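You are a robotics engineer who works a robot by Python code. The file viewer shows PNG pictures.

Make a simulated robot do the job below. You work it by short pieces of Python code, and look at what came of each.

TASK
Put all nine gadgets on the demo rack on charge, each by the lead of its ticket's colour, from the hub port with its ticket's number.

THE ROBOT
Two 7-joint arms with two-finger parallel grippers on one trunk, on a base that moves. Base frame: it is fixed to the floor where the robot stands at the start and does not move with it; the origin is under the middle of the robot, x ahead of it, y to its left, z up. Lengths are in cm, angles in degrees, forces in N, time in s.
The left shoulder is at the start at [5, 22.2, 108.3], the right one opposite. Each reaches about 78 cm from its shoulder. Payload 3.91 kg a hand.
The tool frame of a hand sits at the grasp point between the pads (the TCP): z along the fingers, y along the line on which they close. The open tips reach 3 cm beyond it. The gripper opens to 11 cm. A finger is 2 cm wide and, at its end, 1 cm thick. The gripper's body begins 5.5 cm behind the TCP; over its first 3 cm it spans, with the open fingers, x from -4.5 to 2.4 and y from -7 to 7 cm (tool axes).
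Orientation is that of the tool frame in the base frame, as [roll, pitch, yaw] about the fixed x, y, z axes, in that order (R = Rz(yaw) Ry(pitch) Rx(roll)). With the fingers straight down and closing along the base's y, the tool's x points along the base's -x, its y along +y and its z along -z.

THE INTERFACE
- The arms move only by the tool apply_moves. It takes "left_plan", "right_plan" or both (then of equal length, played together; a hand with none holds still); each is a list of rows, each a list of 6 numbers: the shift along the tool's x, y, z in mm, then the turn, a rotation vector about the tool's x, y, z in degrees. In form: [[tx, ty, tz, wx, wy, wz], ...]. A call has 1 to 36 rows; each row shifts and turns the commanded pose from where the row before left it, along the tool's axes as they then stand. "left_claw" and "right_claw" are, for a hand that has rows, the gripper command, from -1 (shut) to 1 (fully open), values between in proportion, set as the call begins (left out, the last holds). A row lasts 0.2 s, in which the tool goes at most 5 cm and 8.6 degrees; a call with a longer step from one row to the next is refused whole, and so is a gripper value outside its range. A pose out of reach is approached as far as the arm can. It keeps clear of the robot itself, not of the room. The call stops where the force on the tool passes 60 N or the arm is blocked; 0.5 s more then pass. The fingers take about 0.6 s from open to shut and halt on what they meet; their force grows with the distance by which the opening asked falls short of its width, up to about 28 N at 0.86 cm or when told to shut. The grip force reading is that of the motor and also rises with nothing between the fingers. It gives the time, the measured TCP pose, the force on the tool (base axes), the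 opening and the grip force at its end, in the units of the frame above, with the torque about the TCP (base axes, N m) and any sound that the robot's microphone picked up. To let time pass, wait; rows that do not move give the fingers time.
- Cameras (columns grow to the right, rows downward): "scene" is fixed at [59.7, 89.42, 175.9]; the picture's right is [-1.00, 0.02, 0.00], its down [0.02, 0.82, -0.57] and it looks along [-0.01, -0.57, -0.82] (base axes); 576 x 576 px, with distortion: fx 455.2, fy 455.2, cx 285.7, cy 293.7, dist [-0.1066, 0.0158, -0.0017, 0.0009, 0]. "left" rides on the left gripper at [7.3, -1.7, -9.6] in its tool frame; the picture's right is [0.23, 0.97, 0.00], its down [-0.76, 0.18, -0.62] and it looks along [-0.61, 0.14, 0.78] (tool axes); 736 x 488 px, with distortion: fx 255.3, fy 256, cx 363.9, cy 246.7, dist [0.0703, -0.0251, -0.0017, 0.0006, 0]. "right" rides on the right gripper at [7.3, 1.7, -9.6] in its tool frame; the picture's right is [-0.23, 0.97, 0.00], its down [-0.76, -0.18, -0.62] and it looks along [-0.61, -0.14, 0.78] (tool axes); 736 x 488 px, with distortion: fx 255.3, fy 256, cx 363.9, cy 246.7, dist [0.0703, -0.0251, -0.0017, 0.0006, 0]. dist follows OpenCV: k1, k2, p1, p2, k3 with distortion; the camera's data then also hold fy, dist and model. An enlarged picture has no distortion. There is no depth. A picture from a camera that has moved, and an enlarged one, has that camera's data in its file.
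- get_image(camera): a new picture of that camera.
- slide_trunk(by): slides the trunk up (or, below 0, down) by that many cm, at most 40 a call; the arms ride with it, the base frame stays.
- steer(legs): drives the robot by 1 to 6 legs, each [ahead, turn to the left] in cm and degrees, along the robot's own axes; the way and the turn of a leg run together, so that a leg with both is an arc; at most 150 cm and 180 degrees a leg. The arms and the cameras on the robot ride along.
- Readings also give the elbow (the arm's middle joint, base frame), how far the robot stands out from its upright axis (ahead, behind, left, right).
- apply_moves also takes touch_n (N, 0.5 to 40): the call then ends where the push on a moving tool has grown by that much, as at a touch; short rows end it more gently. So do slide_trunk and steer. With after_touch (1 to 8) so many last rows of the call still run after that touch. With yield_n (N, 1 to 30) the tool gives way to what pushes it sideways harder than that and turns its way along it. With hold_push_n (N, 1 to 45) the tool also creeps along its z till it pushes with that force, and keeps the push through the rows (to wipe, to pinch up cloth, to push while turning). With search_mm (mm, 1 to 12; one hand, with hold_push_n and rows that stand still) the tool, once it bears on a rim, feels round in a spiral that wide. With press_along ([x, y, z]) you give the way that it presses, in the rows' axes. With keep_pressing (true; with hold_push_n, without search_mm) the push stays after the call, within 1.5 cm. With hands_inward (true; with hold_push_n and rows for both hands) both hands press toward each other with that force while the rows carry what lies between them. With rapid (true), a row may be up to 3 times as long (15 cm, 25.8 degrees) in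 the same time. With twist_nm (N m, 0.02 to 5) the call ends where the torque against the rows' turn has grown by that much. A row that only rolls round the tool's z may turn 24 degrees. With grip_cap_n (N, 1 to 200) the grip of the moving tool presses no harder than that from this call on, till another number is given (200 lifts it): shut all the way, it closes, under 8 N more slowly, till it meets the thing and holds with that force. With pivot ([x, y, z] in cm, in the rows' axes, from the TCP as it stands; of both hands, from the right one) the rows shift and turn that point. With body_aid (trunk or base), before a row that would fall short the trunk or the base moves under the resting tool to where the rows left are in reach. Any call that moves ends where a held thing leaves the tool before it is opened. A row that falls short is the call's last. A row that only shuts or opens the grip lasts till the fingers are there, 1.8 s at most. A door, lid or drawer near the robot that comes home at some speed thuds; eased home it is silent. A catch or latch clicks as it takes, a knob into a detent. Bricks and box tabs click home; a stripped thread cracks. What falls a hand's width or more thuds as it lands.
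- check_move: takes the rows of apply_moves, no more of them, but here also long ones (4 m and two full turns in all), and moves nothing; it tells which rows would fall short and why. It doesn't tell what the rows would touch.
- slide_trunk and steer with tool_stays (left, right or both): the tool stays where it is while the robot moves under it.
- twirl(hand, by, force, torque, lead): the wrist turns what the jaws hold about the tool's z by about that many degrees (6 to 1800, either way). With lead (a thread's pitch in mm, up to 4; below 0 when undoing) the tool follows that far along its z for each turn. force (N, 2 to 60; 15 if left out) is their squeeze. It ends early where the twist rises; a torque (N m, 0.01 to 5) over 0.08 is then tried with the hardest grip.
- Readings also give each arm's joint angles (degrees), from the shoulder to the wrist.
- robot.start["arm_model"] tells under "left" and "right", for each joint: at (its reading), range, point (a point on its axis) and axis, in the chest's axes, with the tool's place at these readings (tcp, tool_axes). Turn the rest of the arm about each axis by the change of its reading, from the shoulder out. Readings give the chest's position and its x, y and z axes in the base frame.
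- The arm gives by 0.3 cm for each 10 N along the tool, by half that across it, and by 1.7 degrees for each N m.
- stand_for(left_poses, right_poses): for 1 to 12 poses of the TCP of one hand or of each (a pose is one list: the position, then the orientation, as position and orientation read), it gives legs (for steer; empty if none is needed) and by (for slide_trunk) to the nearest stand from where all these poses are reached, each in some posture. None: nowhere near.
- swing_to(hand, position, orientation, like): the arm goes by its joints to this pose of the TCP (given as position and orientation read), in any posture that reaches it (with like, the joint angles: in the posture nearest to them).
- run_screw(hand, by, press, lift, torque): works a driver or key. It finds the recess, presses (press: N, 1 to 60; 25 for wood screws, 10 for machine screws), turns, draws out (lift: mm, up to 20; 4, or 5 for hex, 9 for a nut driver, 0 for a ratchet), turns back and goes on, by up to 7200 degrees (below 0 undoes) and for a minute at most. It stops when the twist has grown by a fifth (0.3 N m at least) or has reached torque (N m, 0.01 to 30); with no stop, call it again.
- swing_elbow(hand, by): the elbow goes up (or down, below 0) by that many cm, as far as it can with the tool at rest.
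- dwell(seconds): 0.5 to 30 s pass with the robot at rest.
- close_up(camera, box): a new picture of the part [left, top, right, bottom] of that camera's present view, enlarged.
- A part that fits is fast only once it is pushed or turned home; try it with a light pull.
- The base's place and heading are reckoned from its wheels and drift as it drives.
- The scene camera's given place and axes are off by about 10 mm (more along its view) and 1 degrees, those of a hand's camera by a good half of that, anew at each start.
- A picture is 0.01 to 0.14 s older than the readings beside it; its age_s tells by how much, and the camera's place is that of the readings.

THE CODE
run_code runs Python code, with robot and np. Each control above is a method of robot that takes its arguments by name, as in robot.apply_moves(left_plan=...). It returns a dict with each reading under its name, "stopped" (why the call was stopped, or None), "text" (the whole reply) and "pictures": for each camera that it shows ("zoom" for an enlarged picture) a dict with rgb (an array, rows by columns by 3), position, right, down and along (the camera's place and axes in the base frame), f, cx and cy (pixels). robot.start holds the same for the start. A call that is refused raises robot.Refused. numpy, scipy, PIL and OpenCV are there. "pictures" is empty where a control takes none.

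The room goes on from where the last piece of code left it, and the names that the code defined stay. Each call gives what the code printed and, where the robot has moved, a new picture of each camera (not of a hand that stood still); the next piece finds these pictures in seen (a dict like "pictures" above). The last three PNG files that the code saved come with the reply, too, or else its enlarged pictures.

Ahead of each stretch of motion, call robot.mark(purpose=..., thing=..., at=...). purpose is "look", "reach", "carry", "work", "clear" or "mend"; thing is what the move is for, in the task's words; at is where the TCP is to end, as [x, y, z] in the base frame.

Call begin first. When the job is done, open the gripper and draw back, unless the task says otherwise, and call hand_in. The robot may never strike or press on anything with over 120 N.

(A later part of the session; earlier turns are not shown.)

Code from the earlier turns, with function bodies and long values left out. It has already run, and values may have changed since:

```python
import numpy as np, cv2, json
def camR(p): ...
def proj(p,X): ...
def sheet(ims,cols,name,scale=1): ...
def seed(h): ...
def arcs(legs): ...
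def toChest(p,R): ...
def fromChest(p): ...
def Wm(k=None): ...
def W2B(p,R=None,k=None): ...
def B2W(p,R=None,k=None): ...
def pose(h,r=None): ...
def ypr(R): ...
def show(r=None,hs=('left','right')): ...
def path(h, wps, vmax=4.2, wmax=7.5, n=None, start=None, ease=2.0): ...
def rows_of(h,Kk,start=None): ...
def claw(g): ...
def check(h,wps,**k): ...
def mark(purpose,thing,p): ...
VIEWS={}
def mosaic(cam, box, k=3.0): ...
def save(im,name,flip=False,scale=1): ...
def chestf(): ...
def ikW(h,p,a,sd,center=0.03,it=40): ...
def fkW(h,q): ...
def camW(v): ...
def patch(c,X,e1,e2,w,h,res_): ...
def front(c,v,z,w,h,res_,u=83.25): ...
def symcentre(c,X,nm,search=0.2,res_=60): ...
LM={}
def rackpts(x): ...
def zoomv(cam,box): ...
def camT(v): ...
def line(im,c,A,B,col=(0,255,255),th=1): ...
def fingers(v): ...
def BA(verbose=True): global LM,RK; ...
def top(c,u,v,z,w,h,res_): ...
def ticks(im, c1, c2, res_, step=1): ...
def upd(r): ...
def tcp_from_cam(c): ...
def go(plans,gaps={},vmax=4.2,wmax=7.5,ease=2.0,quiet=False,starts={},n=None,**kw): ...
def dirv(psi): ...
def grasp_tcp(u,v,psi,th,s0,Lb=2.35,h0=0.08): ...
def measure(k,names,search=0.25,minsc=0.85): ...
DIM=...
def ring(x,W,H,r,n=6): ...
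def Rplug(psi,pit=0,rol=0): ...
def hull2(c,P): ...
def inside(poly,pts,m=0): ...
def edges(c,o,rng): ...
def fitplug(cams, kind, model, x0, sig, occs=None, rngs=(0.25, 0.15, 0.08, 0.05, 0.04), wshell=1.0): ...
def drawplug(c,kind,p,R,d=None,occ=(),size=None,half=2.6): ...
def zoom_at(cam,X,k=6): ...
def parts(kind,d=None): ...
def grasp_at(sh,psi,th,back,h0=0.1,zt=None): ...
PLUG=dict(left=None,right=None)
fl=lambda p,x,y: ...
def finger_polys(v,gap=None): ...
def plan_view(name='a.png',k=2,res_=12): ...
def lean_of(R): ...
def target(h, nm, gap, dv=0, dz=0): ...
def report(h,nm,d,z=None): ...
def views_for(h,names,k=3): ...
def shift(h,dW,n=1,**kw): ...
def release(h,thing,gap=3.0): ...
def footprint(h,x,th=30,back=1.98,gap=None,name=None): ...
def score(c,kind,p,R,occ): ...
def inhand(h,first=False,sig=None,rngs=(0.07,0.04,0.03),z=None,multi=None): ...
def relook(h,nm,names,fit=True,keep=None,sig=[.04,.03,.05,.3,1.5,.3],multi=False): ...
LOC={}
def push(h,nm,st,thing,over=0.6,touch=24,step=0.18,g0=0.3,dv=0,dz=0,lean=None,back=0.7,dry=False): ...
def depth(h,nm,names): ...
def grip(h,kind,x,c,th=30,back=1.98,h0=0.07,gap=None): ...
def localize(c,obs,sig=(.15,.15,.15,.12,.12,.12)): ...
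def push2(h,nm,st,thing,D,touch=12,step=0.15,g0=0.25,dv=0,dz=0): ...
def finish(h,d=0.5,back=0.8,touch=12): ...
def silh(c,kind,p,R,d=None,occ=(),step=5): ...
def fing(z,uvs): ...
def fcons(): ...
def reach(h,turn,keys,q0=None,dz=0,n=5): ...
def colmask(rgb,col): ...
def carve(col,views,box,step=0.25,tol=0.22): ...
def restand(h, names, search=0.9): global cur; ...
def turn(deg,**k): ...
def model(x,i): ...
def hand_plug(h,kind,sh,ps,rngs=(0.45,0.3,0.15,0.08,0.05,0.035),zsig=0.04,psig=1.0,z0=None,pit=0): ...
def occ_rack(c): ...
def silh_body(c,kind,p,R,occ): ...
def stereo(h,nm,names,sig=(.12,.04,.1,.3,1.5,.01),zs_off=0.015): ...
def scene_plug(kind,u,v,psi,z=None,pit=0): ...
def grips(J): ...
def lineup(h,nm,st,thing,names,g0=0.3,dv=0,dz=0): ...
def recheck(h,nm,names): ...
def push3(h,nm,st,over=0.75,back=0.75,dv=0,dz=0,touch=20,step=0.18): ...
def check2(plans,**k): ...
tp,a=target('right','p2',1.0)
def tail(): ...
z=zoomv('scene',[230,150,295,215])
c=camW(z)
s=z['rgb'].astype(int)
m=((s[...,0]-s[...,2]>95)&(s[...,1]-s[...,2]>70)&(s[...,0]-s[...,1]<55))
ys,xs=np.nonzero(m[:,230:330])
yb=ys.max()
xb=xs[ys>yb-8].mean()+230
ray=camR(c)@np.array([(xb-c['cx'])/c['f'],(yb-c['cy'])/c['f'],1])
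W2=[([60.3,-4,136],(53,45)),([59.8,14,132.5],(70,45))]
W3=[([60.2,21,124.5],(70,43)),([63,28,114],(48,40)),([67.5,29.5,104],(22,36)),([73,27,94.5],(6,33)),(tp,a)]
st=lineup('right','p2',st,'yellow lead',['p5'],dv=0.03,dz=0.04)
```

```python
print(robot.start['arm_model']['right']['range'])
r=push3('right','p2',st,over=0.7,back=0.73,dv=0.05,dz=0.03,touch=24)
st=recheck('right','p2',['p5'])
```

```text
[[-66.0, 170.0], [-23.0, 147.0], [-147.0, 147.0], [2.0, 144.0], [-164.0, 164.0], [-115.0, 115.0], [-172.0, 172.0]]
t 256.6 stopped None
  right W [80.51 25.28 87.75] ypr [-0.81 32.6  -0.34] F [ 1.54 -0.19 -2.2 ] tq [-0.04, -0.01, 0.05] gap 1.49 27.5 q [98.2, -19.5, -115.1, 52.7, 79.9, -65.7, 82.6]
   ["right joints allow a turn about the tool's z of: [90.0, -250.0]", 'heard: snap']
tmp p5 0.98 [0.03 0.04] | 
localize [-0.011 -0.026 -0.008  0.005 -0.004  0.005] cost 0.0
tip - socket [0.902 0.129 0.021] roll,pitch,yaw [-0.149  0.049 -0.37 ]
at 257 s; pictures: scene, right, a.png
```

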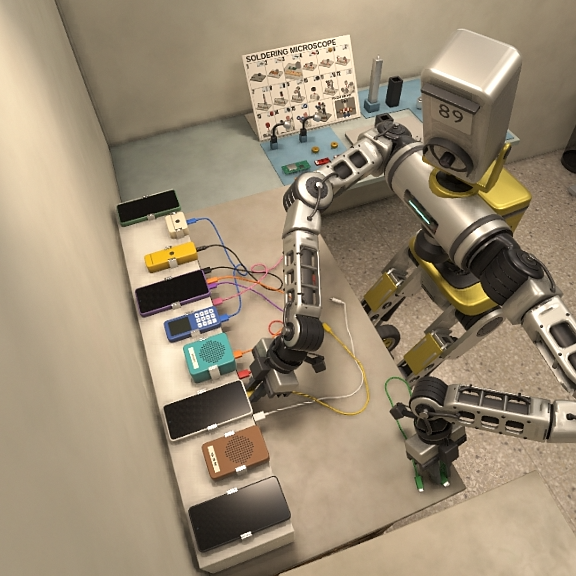

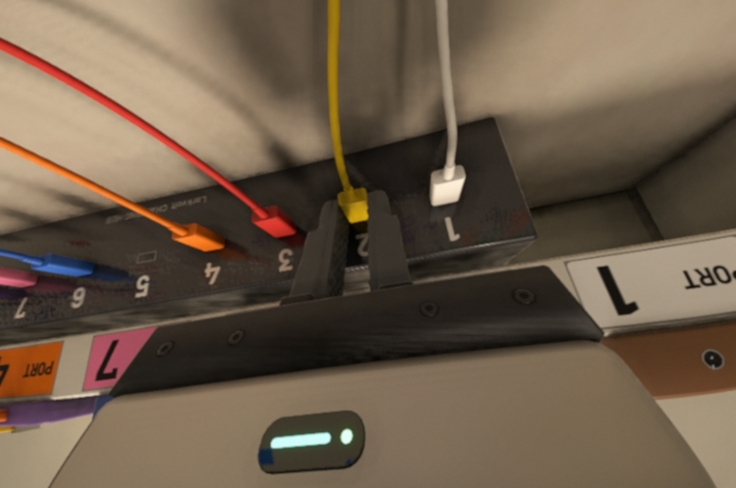

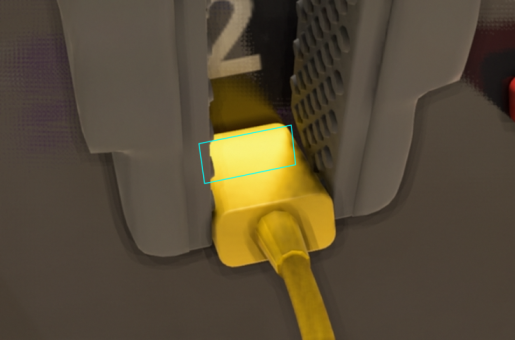

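```python
z=zoomv('scene',[280,280,376,376]); c=camW(z)
def onplane(c,px,zz=80.5):
    ray=camR(c)@np.array([(px[0]-c['cx'])/c['f'],(px[1]-c['cy'])/c['f'],1]); return c['position']+(zz-c['position'][2])/ray[2]*ray
X=onplane(c,((327-280)*6,(328-280)*6)); print(X)
shR,psR,im=scene_plug('C',X[0],X[1],-70,z=z); print(shR,psR); sheet([z['rgb'],im],2,'a.png')
```

```text
[58.94 13.43 80.5 ]
[59.45 12.03 80.46] -72.03646140186322
at 257 s; pictures: a.png
```

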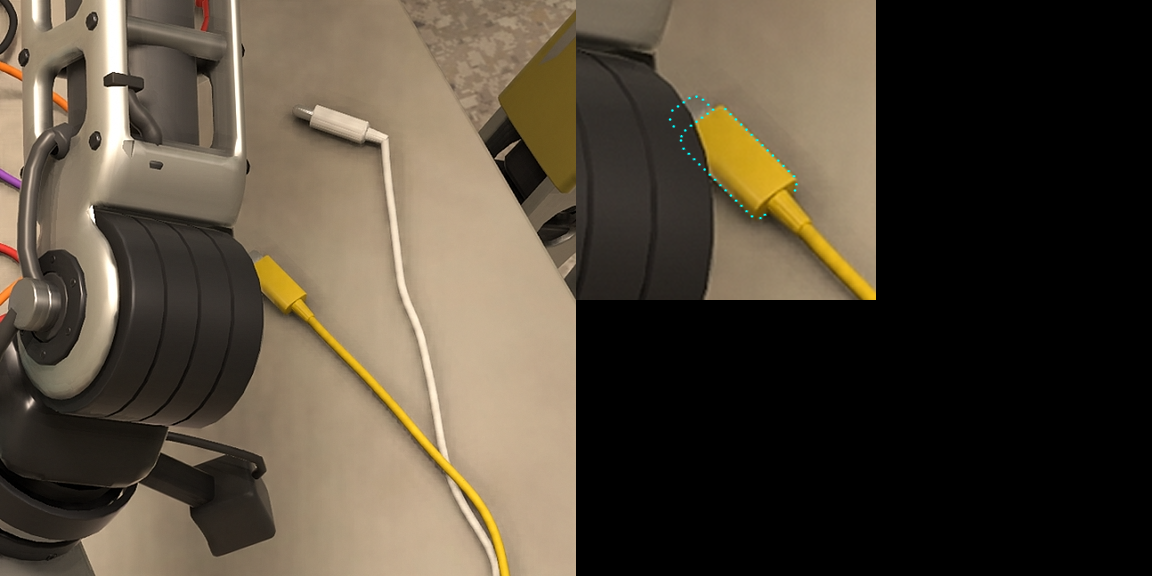

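```python
p0=pose('right')[0]
for th,bk in((15,2.2),(22,2.12)):
    hov=grasp_at(shR,psR,th,bk)+[0,0,3.5]
    tg=grasp_at(LM['g4']+[0.7,0,0],0,th,bk,0.07,LM['g4'][2]-0.34)
    A=[(p0+[-1.5,0,3],(0,31)),([71,22,93],(-22,26)),([62,16.5,91],(-58,th+2)),(hov,(psR,th))]
    B=[(hov+[2,1,5],(psR+12,th)),([69,18,99],(-20,th)),(tg-[3,0,0],(0,th)),(tg,(0,th))]
    print(th,hov,tg); check('right',A); check('right',A+[(hov-[0,0,3.5],(psR,th))]+B)
```

```text
15 [58.83 13.93 86.83] [81.94 19.31 98.48]
right 13 rows: every row is in reach
right 26 rows: every row is in reach
22 [58.74 14.22 86.83] [81.64 19.31 98.48]
right 13 rows: every row is in reach
right 25 rows: every row is in reach
at 257 s; pictures: scene
```

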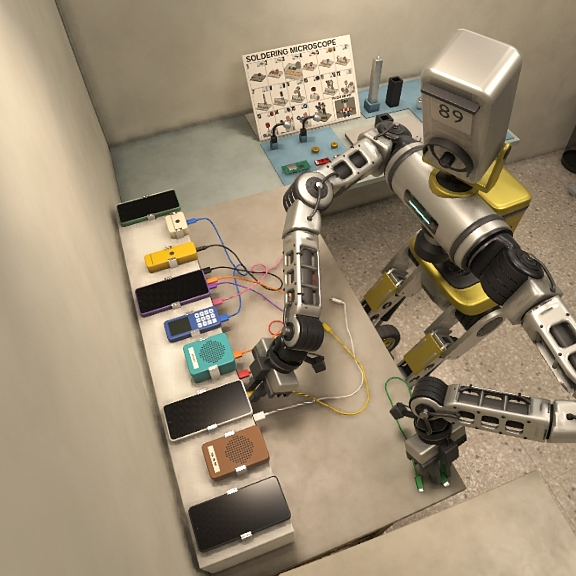

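```python
thC,bkC=20,2.15
release('right','yellow lead',2.8)
hov=grasp_at(shR,psR,thC,bkC)+[0,0,3.5]
mark('reach','yellow lead',hov-[0,0,3.5])
r=go({'right':[(p0+[-1.5,0,3],(0,31)),([71,22,93],(-22,26)),([62,16.5,91],(-58,thC+2)),(hov,(psR,thC))]})
xR,cR,im=hand_plug('right','C',shR,psR,zsig=0.08,psig=8)
sheet([im,footprint('right',xR,thC,bkC)],2,'a.png')
```

```text
opened 2.79 257.2 [0.1, 0.0, 0.2]
t 260.3 stopped None
  right W [58.79 14.   86.92] ypr [-71.92  19.9   -0.09] F [ 0.22 -1.06  0.  ] tq [-0.01, -0.02, 0.01] gap 2.79 0.2 q [112.6, -9.2, -115.4, 98.3, 108.0, -79.7, 172.4]
   ["right joints allow a turn about the tool's z of: [0.0, -340.0]"]
plug [ 59.239  12.193  80.401 -72.73    1.03    0.382] score [34, 34, 34, 34, 34]
at 260 s; pictures: scene, right, a.png
```

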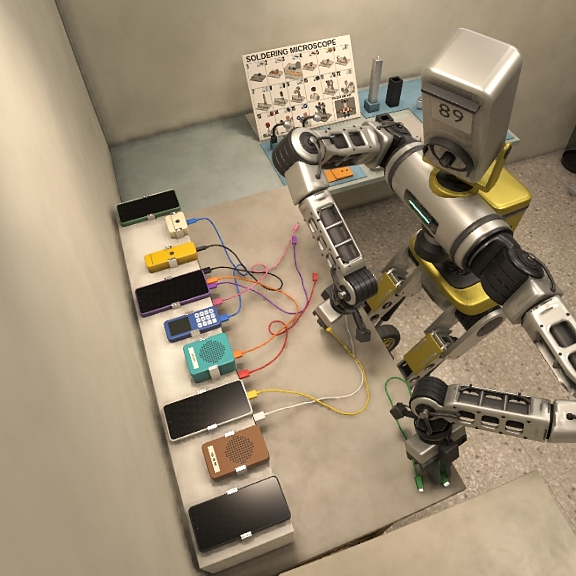

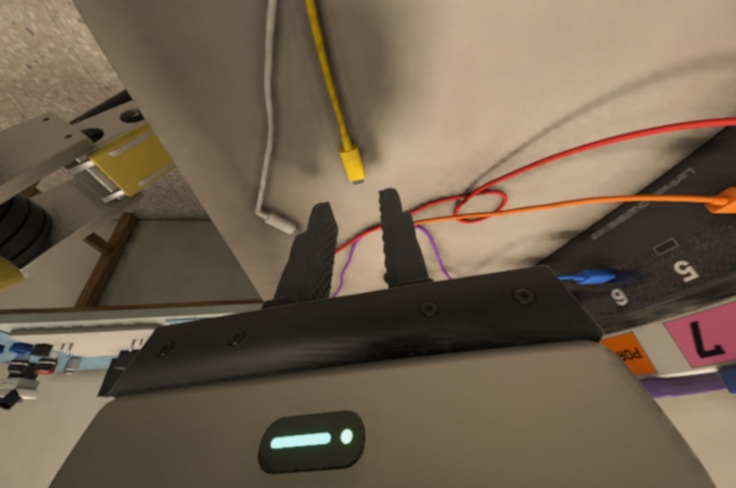

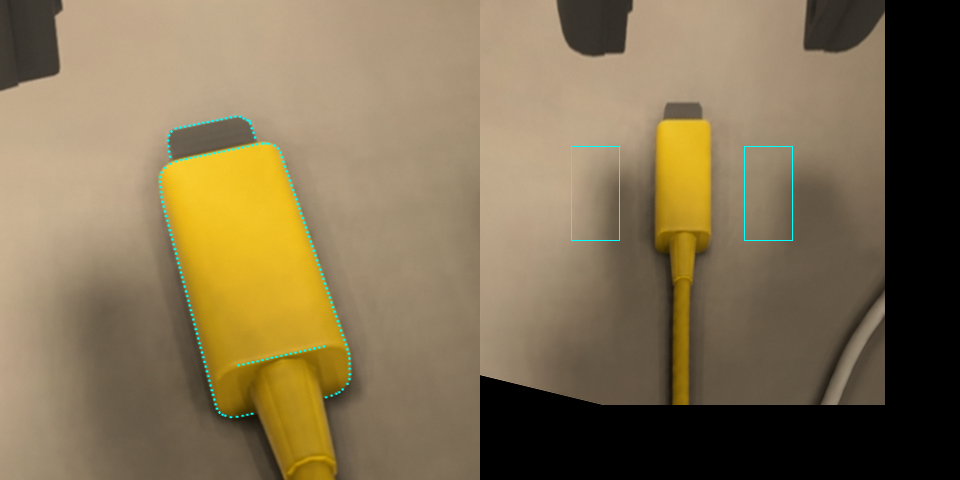

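```python
xR,cR,im=hand_plug('right','C',xR[:3],xR[3])
grips({'right':dict(kind='C',x=xR,c=cR,th=thC,back=bkC,h0=0.07)})
```

```text
plug [ 59.233  12.225  80.431 -72.796   0.786  -0.078] score [34, 34, 34, 34, 34]
right force at table [0.7 0.2 0. ] None
in hand: score 31.4 change [ 0.011 -0.023  0.101  0.422 -0.227  0.203] p [-1.156 -0.023  3.34 ] level lean [-0.421 19.443 -0.123]
residual W [-0.02 -0.02  0.1 ]
t 262.3 stopped None
  right W [58.66 14.43 83.17] ypr [-72.89  20.1    0.  ] F [-0.33  0.78  0.2 ] tq [0.0, 0.0, -0.03] gap 1.09 28.3 q [113.2, -14.9, -123.4, 96.0, 110.8, -71.0, 172.6]
   ["right joints allow a turn about the tool's z of: [0.0, -340.0]"]
in hand: score 27.3 change [ 0.031  0.02   0.041 -0.046  0.08   0.046] p [-1.199  0.02   3.311] level lean [ 0.046 19.135 -0.046]
at 262 s; pictures: scene, right, a.png
```

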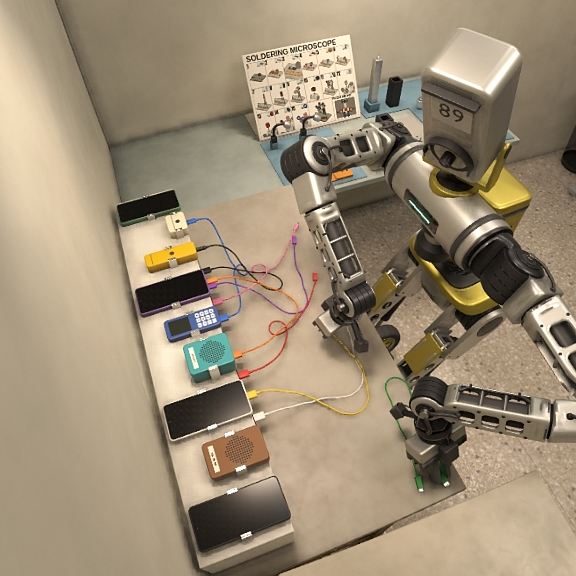

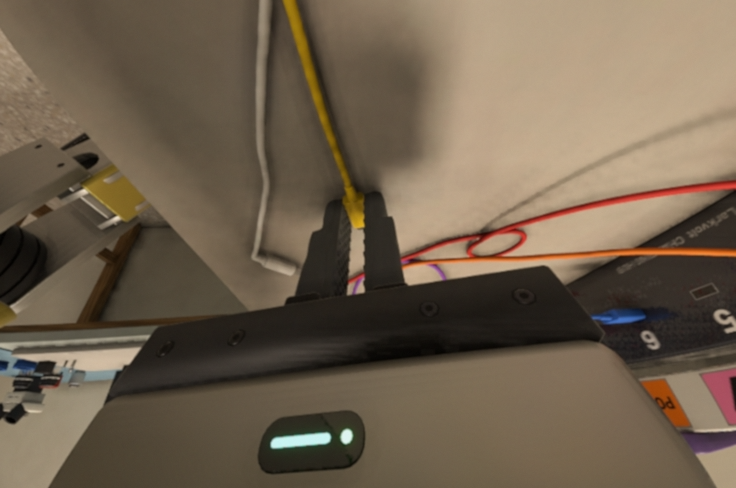

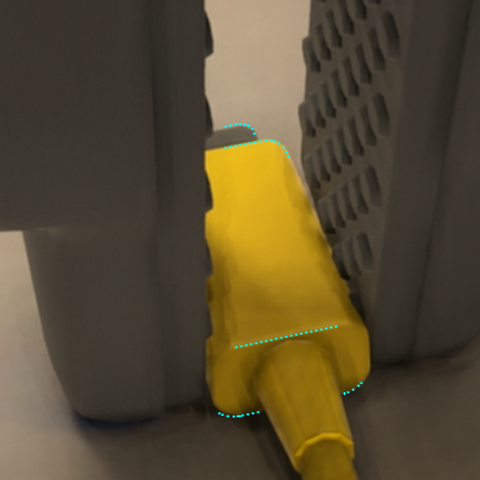

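```python
tp,a=target('right','g4',1.0); print(tp,a); p0=pose('right')[0]
Wp=[(p0+[1,0,6],(-66,20)),([68,16.5,97.5],(-28,20)),(tp-[3,0,0],(-2,a[1])),(tp,a)]
check('right',Wp)
mark('carry','yellow lead',tp)
r=go({'right':Wp},vmax=3.6)
st=stereo('right','g4',['g2','g3','g5','p5'],sig=(.1,.04,.1,.3,1.2,.3))
```

```text
[79.36 19.29 98.38] [ 0.05 19.13 -0.05]
right 13 rows: every row is in reach
t 265.6 stopped None
  right W [79.25 19.33 98.35] ypr [ 0.08 19.3  -0.09] F [-0.15  0.17 -0.9 ] tq [0.04, 0.0, 0.01] gap 1.09 28.0 q [111.7, -7.4, -108.0, 60.0, 101.1, -76.4, 68.1]
   ["right joints allow a turn about the tool's z of: [110.0, -240.0]"]
tmp g2 1.00 [ 0.07 -0.01] | tmp g3 0.99 [ 0.11 -0.04] | tmp g5 0.99 [ 0.12 -0.09] | tmp p5 0.99 [ 0.14 -0.06] | 
localize [-0.126  0.104 -0.023  0.092  0.033 -0.119] cost 1.9
change [-0.035 -0.006  0.03   0.017  0.084 -0.005 -0.003  0.013 -0.007] p [-1.175  0.014  3.271] [ 0.034 19.05  -0.041]
tip - socket [-1.016 -0.038  0.062] roll,pitch,yaw [-0.059  0.161  0.075]
at 266 s; pictures: scene, right, a.png
```

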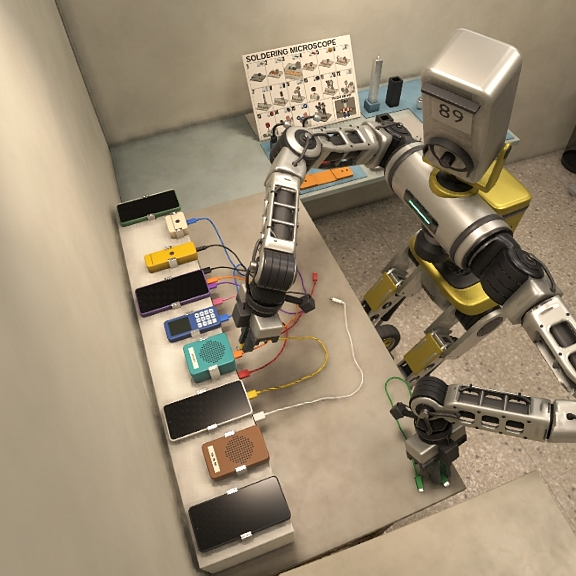

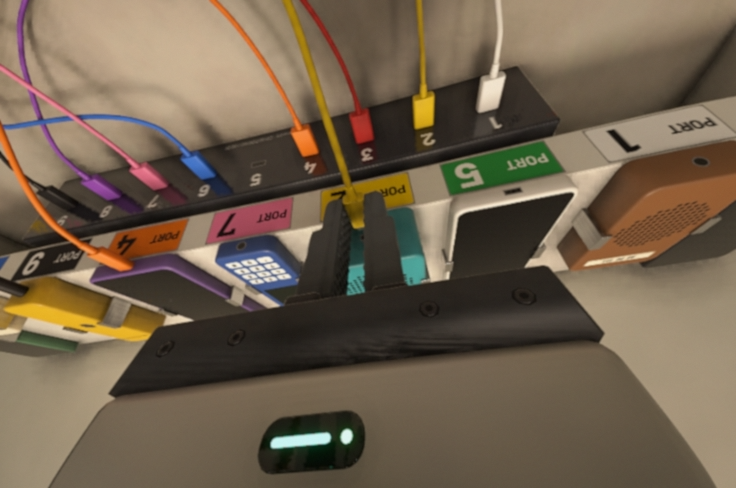

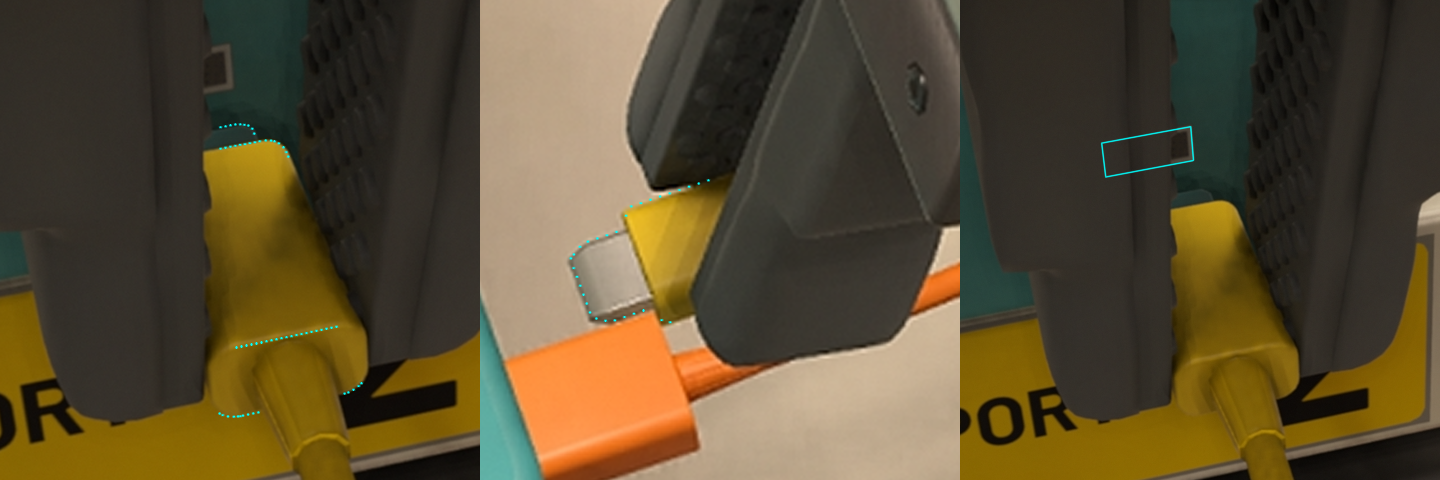

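```python
def tiperr(h,nm,st):
    P=PLUG[h]; return st[0]+st[1]@(P['p']+P['R'][:,0]*DIM[P['kind']]['Ls'])-LM[nm]
def plug_in(h,nm,st,thing,names,dz=0,dv=0,tol=0.2,over=0.75,touch=20):
    st=lineup(h,nm,st,thing,names,dv=dv,dz=dz); e=tiperr(h,nm,st)
    if np.abs(e[1:]).max()>tol or e[0]>-0.1: print('NOT PUSHED'); return st
    push3(h,nm,st,over=over,dz=dz,dv=dv,touch=touch); return recheck(h,nm,names)
st=plug_in('right','g4',st,'yellow lead',['g2','g3','g5','p5'])
```

```text
tmp g2 1.00 [0.04 0.12] | tmp g3 0.98 [0.1 0.1] | tmp g5 0.99 [0.15 0.05] | tmp p5 0.99 [0.17 0.09] | 
localize [-0.153 -0.012  0.01   0.065  0.045 -0.104] cost 1.3
tip - socket [-0.28   0.007 -0.095] roll,pitch,yaw [ 0.146 -0.305  0.059]
t 269.5 stopped None
  right W [80.88 19.35 98.32] ypr [ 0.18 19.1  -0.09] F [-1.69  3.05 -1.  ] tq [0.03, 0.04, 0.04] gap 1.09 28.0 q [109.8, -8.9, -107.4, 54.0, 100.6, -77.0, 64.0]
   ["right joints allow a turn about the tool's z of: [110.0, -230.0]", 'heard: snap']
tmp g2 0.96 [-0.01 -0.03] | tmp g3 0.99 [-0.   -0.03] | tmp g5 0.98 [-0.03 -0.01] | tmp p5 0.99 [-0.01  0.03] | 
localize [-0.001  0.075  0.015  0.217  0.041  0.017] cost 2.2
tip - socket [ 0.671 -0.004  0.033] roll,pitch,yaw [0.077 0.074 0.192]
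at 269 s; pictures: scene, right, a.png
```

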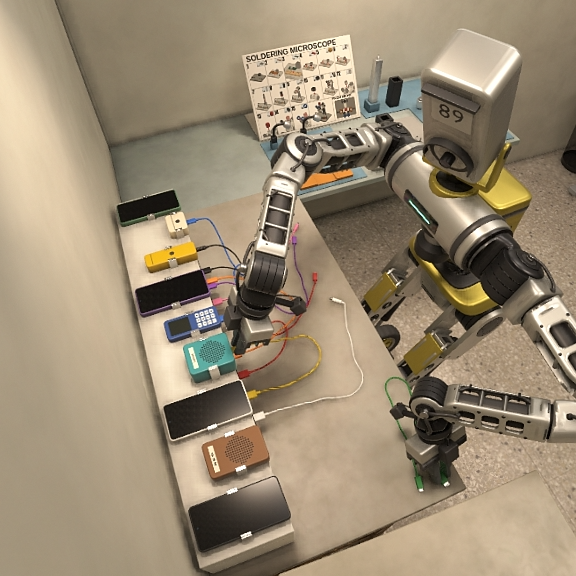

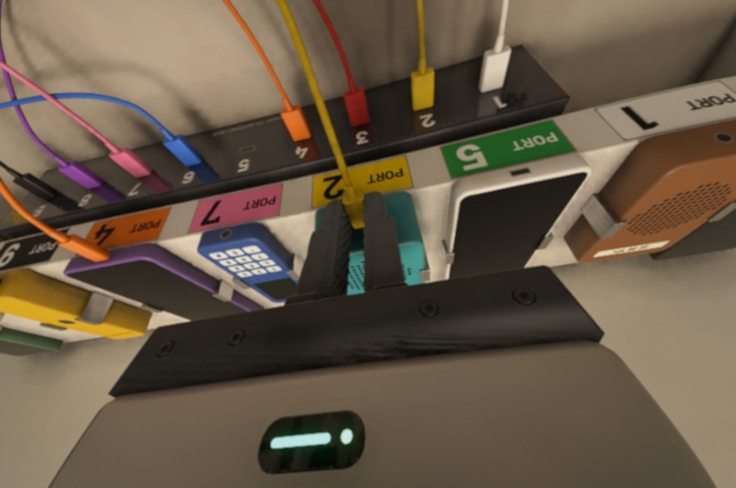

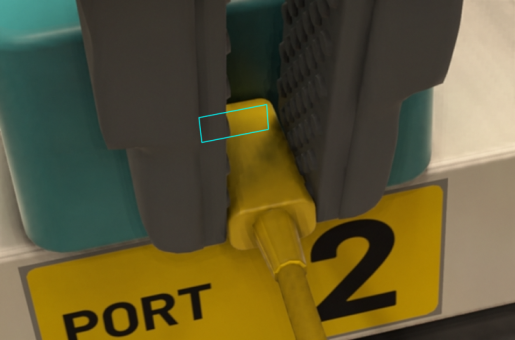

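```python
shR,psR,im=scene_plug('B',53.7,-21.2,225); print(shR,psR); save(im,'a.png')
thB,bkB=15,2.2
p0=pose('right')[0]; hov=grasp_at(shR,psR,thB,bkB)+[0,0,3.5]; print(hov)
tpL,aL=target('left','p5',1.0); print(tpL,aL)
WL=[([55,49,90],(88,30)),([61,30,96],(50,30)),([67,13,95],(15,30)),([74,9.8,89.8],(2,aL[1])),(tpL,aL)]
for y in (psR%360,psR%360-360):
    WR=[(p0+[-1.5,0,3.2],(0,19)),([70,6,103],(y*0.22,17)),([59,-13,97],(y*0.6,15)),(hov+[0,0,2],(y*0.95,thB)),(hov,(y,thB))]
    print(y); check2({'right':WR,'left':WL},wmax=8.1)
```

```text
[ 52.8  -21.61  80.62] 228.7711036054966
[ 54.11 -20.11  86.83]
[78.7   9.53 87.71] [ 0.17 29.72  0.03]
228.7711036054966
32 rows: every row is in reach
-131.2288963945034
20 rows: right hand would fall short: row 17, 18, 19, 20 (row 17: joint 3, 7 at its end (1 is at the shoulder); short by 1.9 cm and 8.0 degrees; another posture of the arm reaches the last pose; with body_aid the robot looks for a place from which the rows are in reach)
at 269 s; pictures: scene, a.png
```

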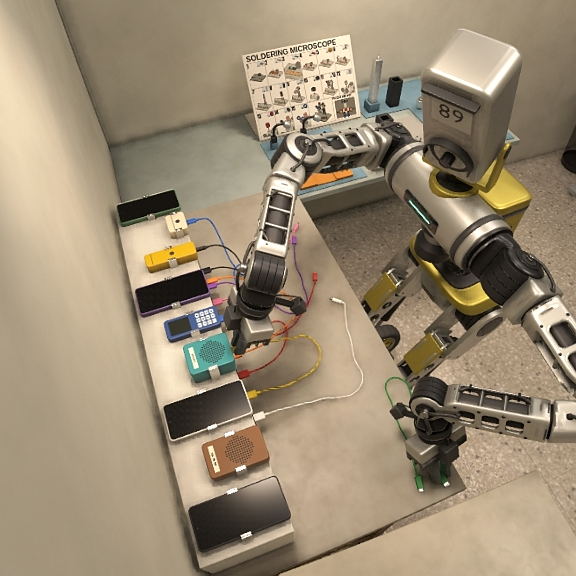

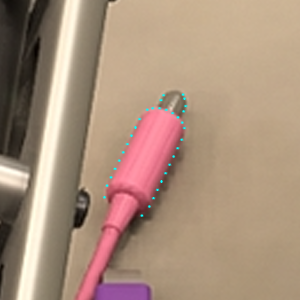

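```python
release('right','yellow lead',2.5)
y=psR%360
WR=[(p0+[-1.5,0,3.2],(0,19)),([70,6,103],(y*0.22,17)),([59,-13,97],(y*0.6,15)),(hov+[0,0,2],(y*0.95,thB)),(hov,(y,thB))]
mark('carry','green lead',tpL)
r=go({'right':WR,'left':WL},wmax=8.1)
st=relook('left','p5',['p5'])
plan_view('b.png');
```

```text
opened 2.49 270.1 [-0.5, -0.6, -0.2]
t 276.9 stopped None
  right W [ 54.09 -20.06  86.77] ypr [-131.14   15.1    -0.19] F [0.26 0.11 0.9 ] tq [0.02, 0.01, -0.01] gap 2.49 0.0 q [87.9, 76.3, -96.7, 136.1, 87.2, -98.9, -165.9]
  left W [78.91  9.45 87.68] ypr [ 0.26 29.9  -0.09] F [-1.17  0.58 -0.6 ] tq [0.01, -0.03, 0.01] gap 1.5 28.3 q [97.2, 8.6, -107.9, 87.0, 67.2, -67.6, 84.2]
   ["left joints allow a turn about the tool's z of: [260.0, -140.0]", "right joints allow a turn about the tool's z of: [330.0, 0.0]"]
tmp p5 0.55 [0.29 0.26] | 
Traceback (most recent call last):
  File "code125", line 6, in <module>
    st=relook('left','p5',['p5'])
  File "code52", line 5, in relook
    d=localize(camW(v),o); LOC[h]=d
  File "code57", line 4, in localize
    dist=np.linalg.norm(X-c['position'],axis=1)[:,None]
                        ~^~~~~~~~~~~~~~
ValueError: operands could not be broadcast together with shapes (0,) (3,)
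at 277 s; pictures: scene, right, left, 794_zoom.png
```

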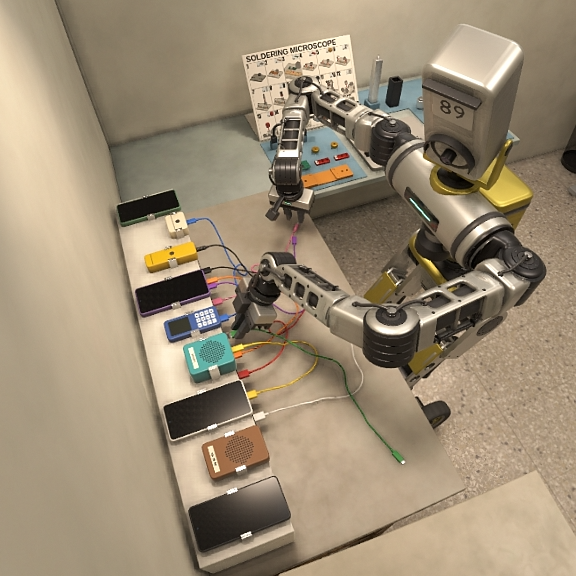

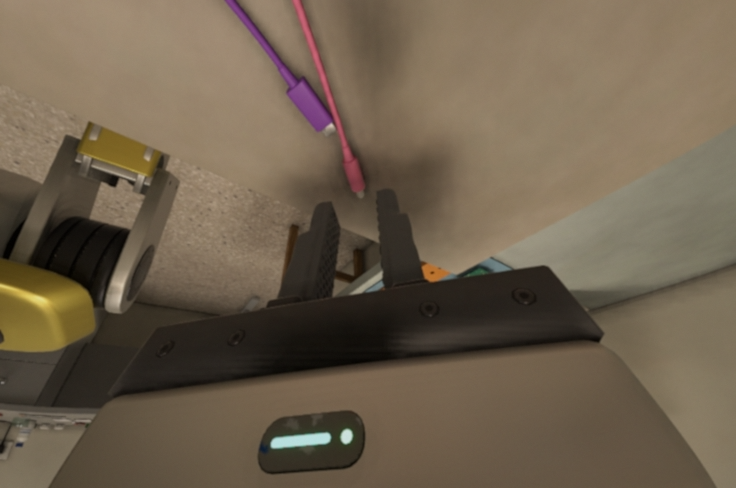

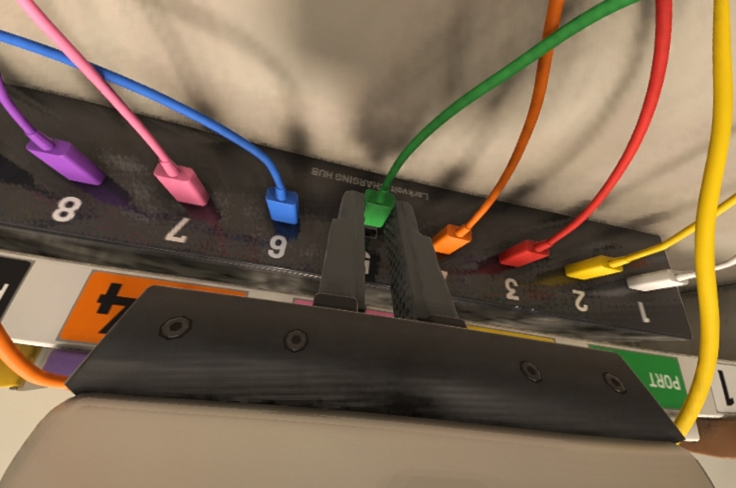

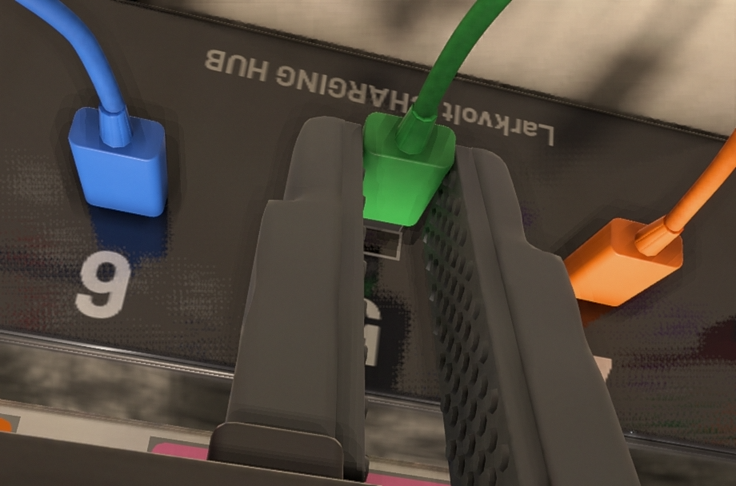

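```python
KIND={**{f'p{i}':'A' for i in range(1,10)},'g1':'C','g2':'B','g3':'C','g4':'C','g5':'B','g6':'C','g7':'B','g8':'C','g9':'C'}
def seated_obs(h,names,v,show_=None):
    o={};ims=[]; cv=camW(v)
    for nm in names:
        z=zoom_at(h,LM[nm]+[-1.2,0,0],5); c=camW(z); occ=finger_polys(z)
        m=lambda x,i:(LM[nm]+x[:3],Rplug(*x[3:6]),None)
        x=fitplug([c],KIND[nm],m,np.zeros(6),np.array([.02,.3,.3,.5,.5,.5]),occs=[occ],rngs=(0.3,0.15,0.08,0.05),wshell=0)
        print(nm,np.round(x,3),'%.0f'%score(c,KIND[nm],*m(x,0)[:2],occ))
        o[nm]=proj(cv,LM[nm]+x[:3]); ims.append(drawplug(c,KIND[nm],*m(x,0)[:2],occ=occ,size=300,half=2.4))
    if show_: sheet(ims,len(ims),show_)
    return o
v=views_for('left',['p3','p4','p5','p6','p7','p8'])
o=seated_obs('left',['p3','p4','p6','p7','p8'],v,'b.png')
d=localize(camW(v),o); LOC['left']=d
im=inhand('left',rngs=(0.08,0.04,0.03),sig=[.04,.03,.05,.3,1.5,.3])
st,im2=report('left','p5',d); sheet([im,im2[:480,100:636]],2,'a.png')
```

```text
p3 [-0.03  0.02 -0.02 -0.06  1.4   1.39] 28
p4 [-0.02  0.03 -0.01 -0.34  0.92  1.25] 26
p6 [-0.03 -0.01  0.    0.18  0.57  0.15] 31
p7 [-0.03 -0.03  0.    0.07  1.33 -0.75] 25
p8 [-0.04 -0.05  0.    0.18  0.41 -1.79] 25
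localize [-0.044  0.004  0.068 -0.028  0.108  0.043] cost 5.6
in hand: score 26.2 change [-0.018  0.013  0.029  0.165  0.421 -0.118] p [-0.987 -0.026  3.601] level lean [ 0.008 29.299  0.151]
tip - socket [-0.828 -0.173 -0.047] roll,pitch,yaw [-0.199  0.609  0.328]
at 277 s; pictures: b.png, a.png
```

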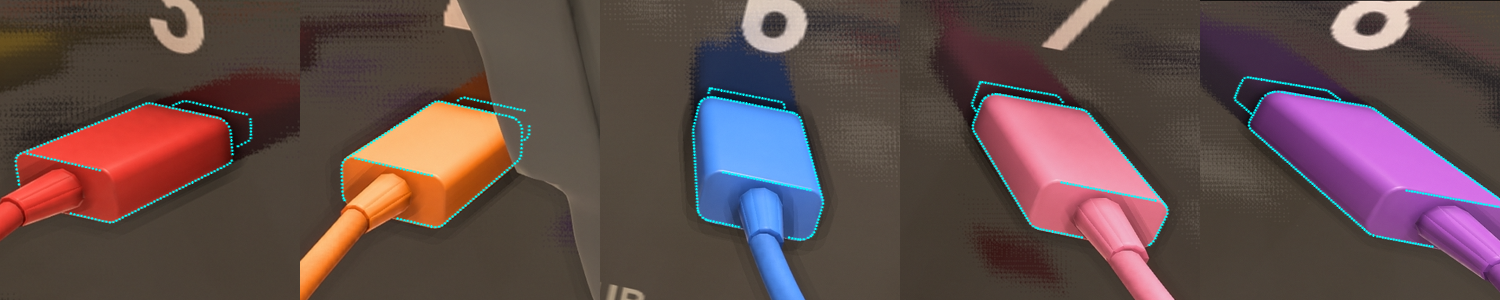

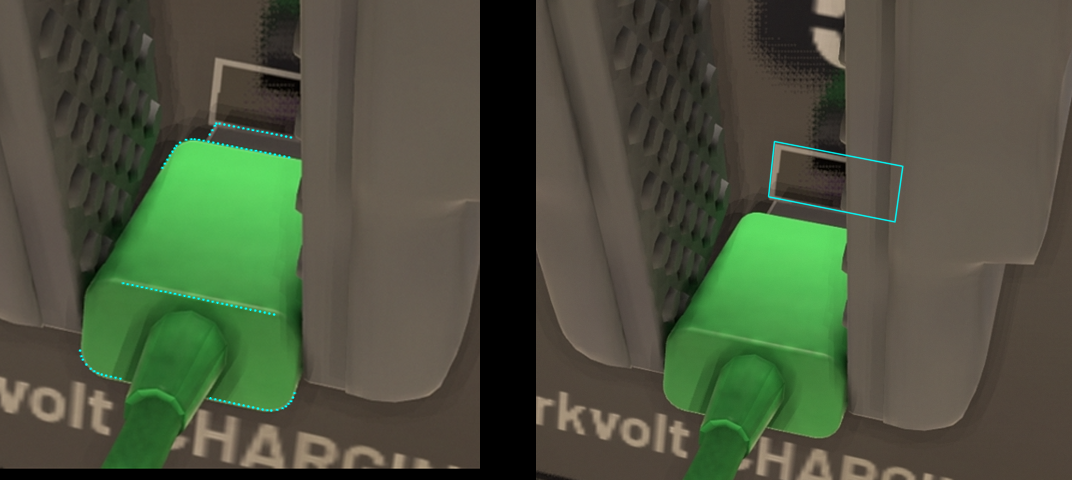

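```python
FILLED={'p1','p2','p3','p4','p6','p7','p8','p9','g4','g6','g7','g8'}
measure0=measure
def measure(k,names,search=0.25,minsc=0.85):
    o=measure0(k,[n for n in names if n not in FILLED],search,minsc)
    o.update(seated_obs(VIEWS[k]['cam'],[n for n in names if n in FILLED],VIEWS[k])); return o
r=push('left','p5',st,'green lead',over=0.7,back=0.73,dv=-0.02,dz=0.04)
st=recheck('left','p5',['p3','p6','p7'])
```

```text
t 281.0 stopped None
  left W [80.45  9.66 87.8 ] ypr [-0.39 28.8   0.  ] F [-1.71 -1.58 -2.2 ] tq [-0.08, 0.1, -0.07] gap 1.5 28.2 q [96.3, 7.9, -106.8, 82.1, 69.2, -67.1, 78.8]
   ["left joints allow a turn about the tool's z of: [250.0, -140.0]", 'heard: snap']

p3 [-0.02  0.03 -0.01  0.13  1.32  1.34] 28
p6 [-0.02  0.03  0.04  0.16  0.45  0.13] 31
p7 [-0.03  0.04  0.04 -0.11  1.25 -0.91] 26
localize [-0.04  -0.02   0.022 -0.017  0.015  0.125] cost 1.9
tip - socket [ 0.845 -0.053  0.044] roll,pitch,yaw [ 0.043 -0.412 -0.291]
at 281 s; pictures: scene, left, a.png
```

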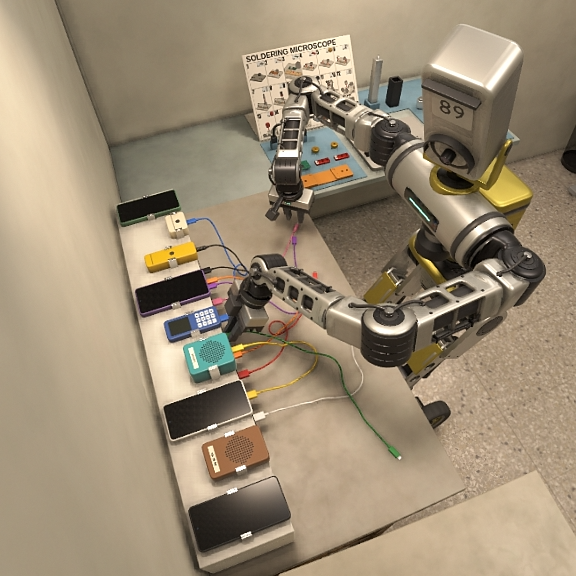

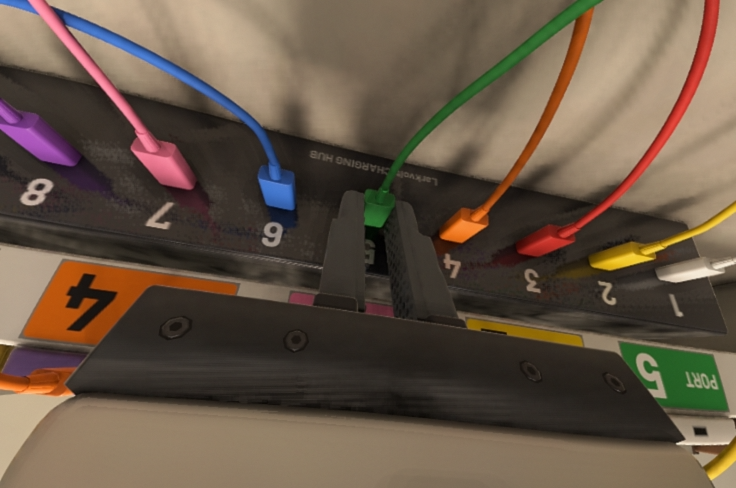

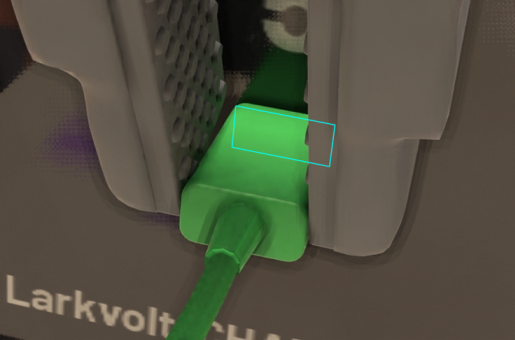

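```python
FILLED.add('p5')
z=zoomv('scene',[347,407,443,503]); c=camW(z); X=onplane(c,((395-347)*6,(455-407)*6)); print(X)
shL,psL,im=scene_plug('C',X[0],X[1],108,z=z); print(shL,psL)
p0=pose('left')[0]; thC,bkC=18,2.17; hovL=grasp_at(shL,psL,thC,bkC)+[0,0,3.5]
WL=[(p0+[-1.5,0,3],(0,29)),([71,12,97],(12,26)),([62,30,97],(55,21)),(hovL+[0.5,-1,2.5],(psL*0.93,thC)),(hovL,(psL,thC))]
check('left',WL)
xR,cR,im2=hand_plug('right','B',shR,psR)
sheet([im,im2,footprint('right',xR,thB,bkB)],3,'a.png')
```

```text
[58.28 47.11 80.5 ]
[57.89 47.33 80.46] 107.34345262090248
left 19 rows: every row is in reach
plug [ 52.78  -21.489  80.608 228.816  -0.654   0.   ] score [26, 26, 26, 26, 26]
at 281 s; pictures: scene, a.png
```

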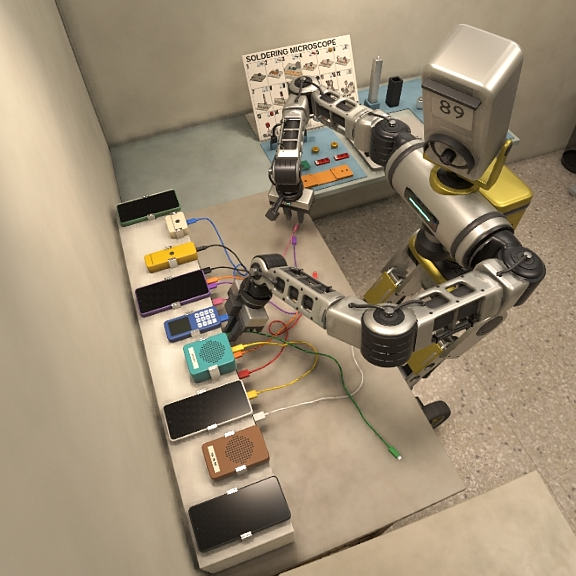

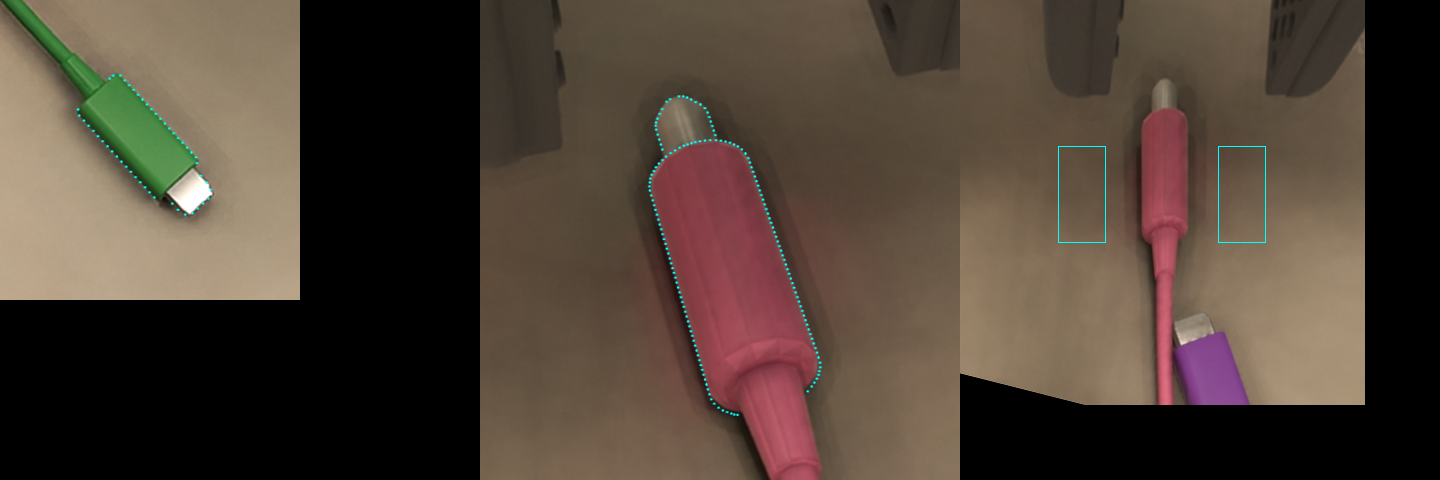

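```python
release('left','green lead',2.7)
WL=[(p0+[-1.5,0,3],(0,29)),([70.5,10.8,97],(10,26)),([62,30,97],(55,21)),(hovL+[0.5,-1,2.5],(psL*0.93,thC)),(hovL,(psL,thC))]
mark('reach','green lead',hovL-[0,0,3.5])
r=go({'left':WL})
xL,cL,im=hand_plug('left','C',shL,psL,zsig=0.05,psig=3)
xR,cR,im2=hand_plug('right','B',xR[:3],xR[3])
sheet([im,footprint('left',xL,thC,bkC),im2],3,'a.png'); plan_view('b.png');
```

```text
opened 2.68 281.8 [0.7, -0.6, 0.3]
t 286.0 stopped None
  left W [58.45 45.19 86.75] ypr [107.71  18.1    0.  ] F [-0.41 -0.48 -0.3 ] tq [0.01, -0.01, -0.01] gap 2.68 0.0 q [102.8, 70.6, -114.0, 122.8, 79.9, -94.4, 157.1]
   ["left joints allow a turn about the tool's z of: [330.0, -10.0]"]
plug [ 57.883  47.359  80.464 107.153   0.455  -0.53 ] score [24, 24, 24, 24, 24]
plug [ 52.772 -21.493  80.607 228.819  -0.664   0.   ] score [26, 26, 26, 26, 26]
at 286 s; pictures: scene, left, a.png, b.png
```

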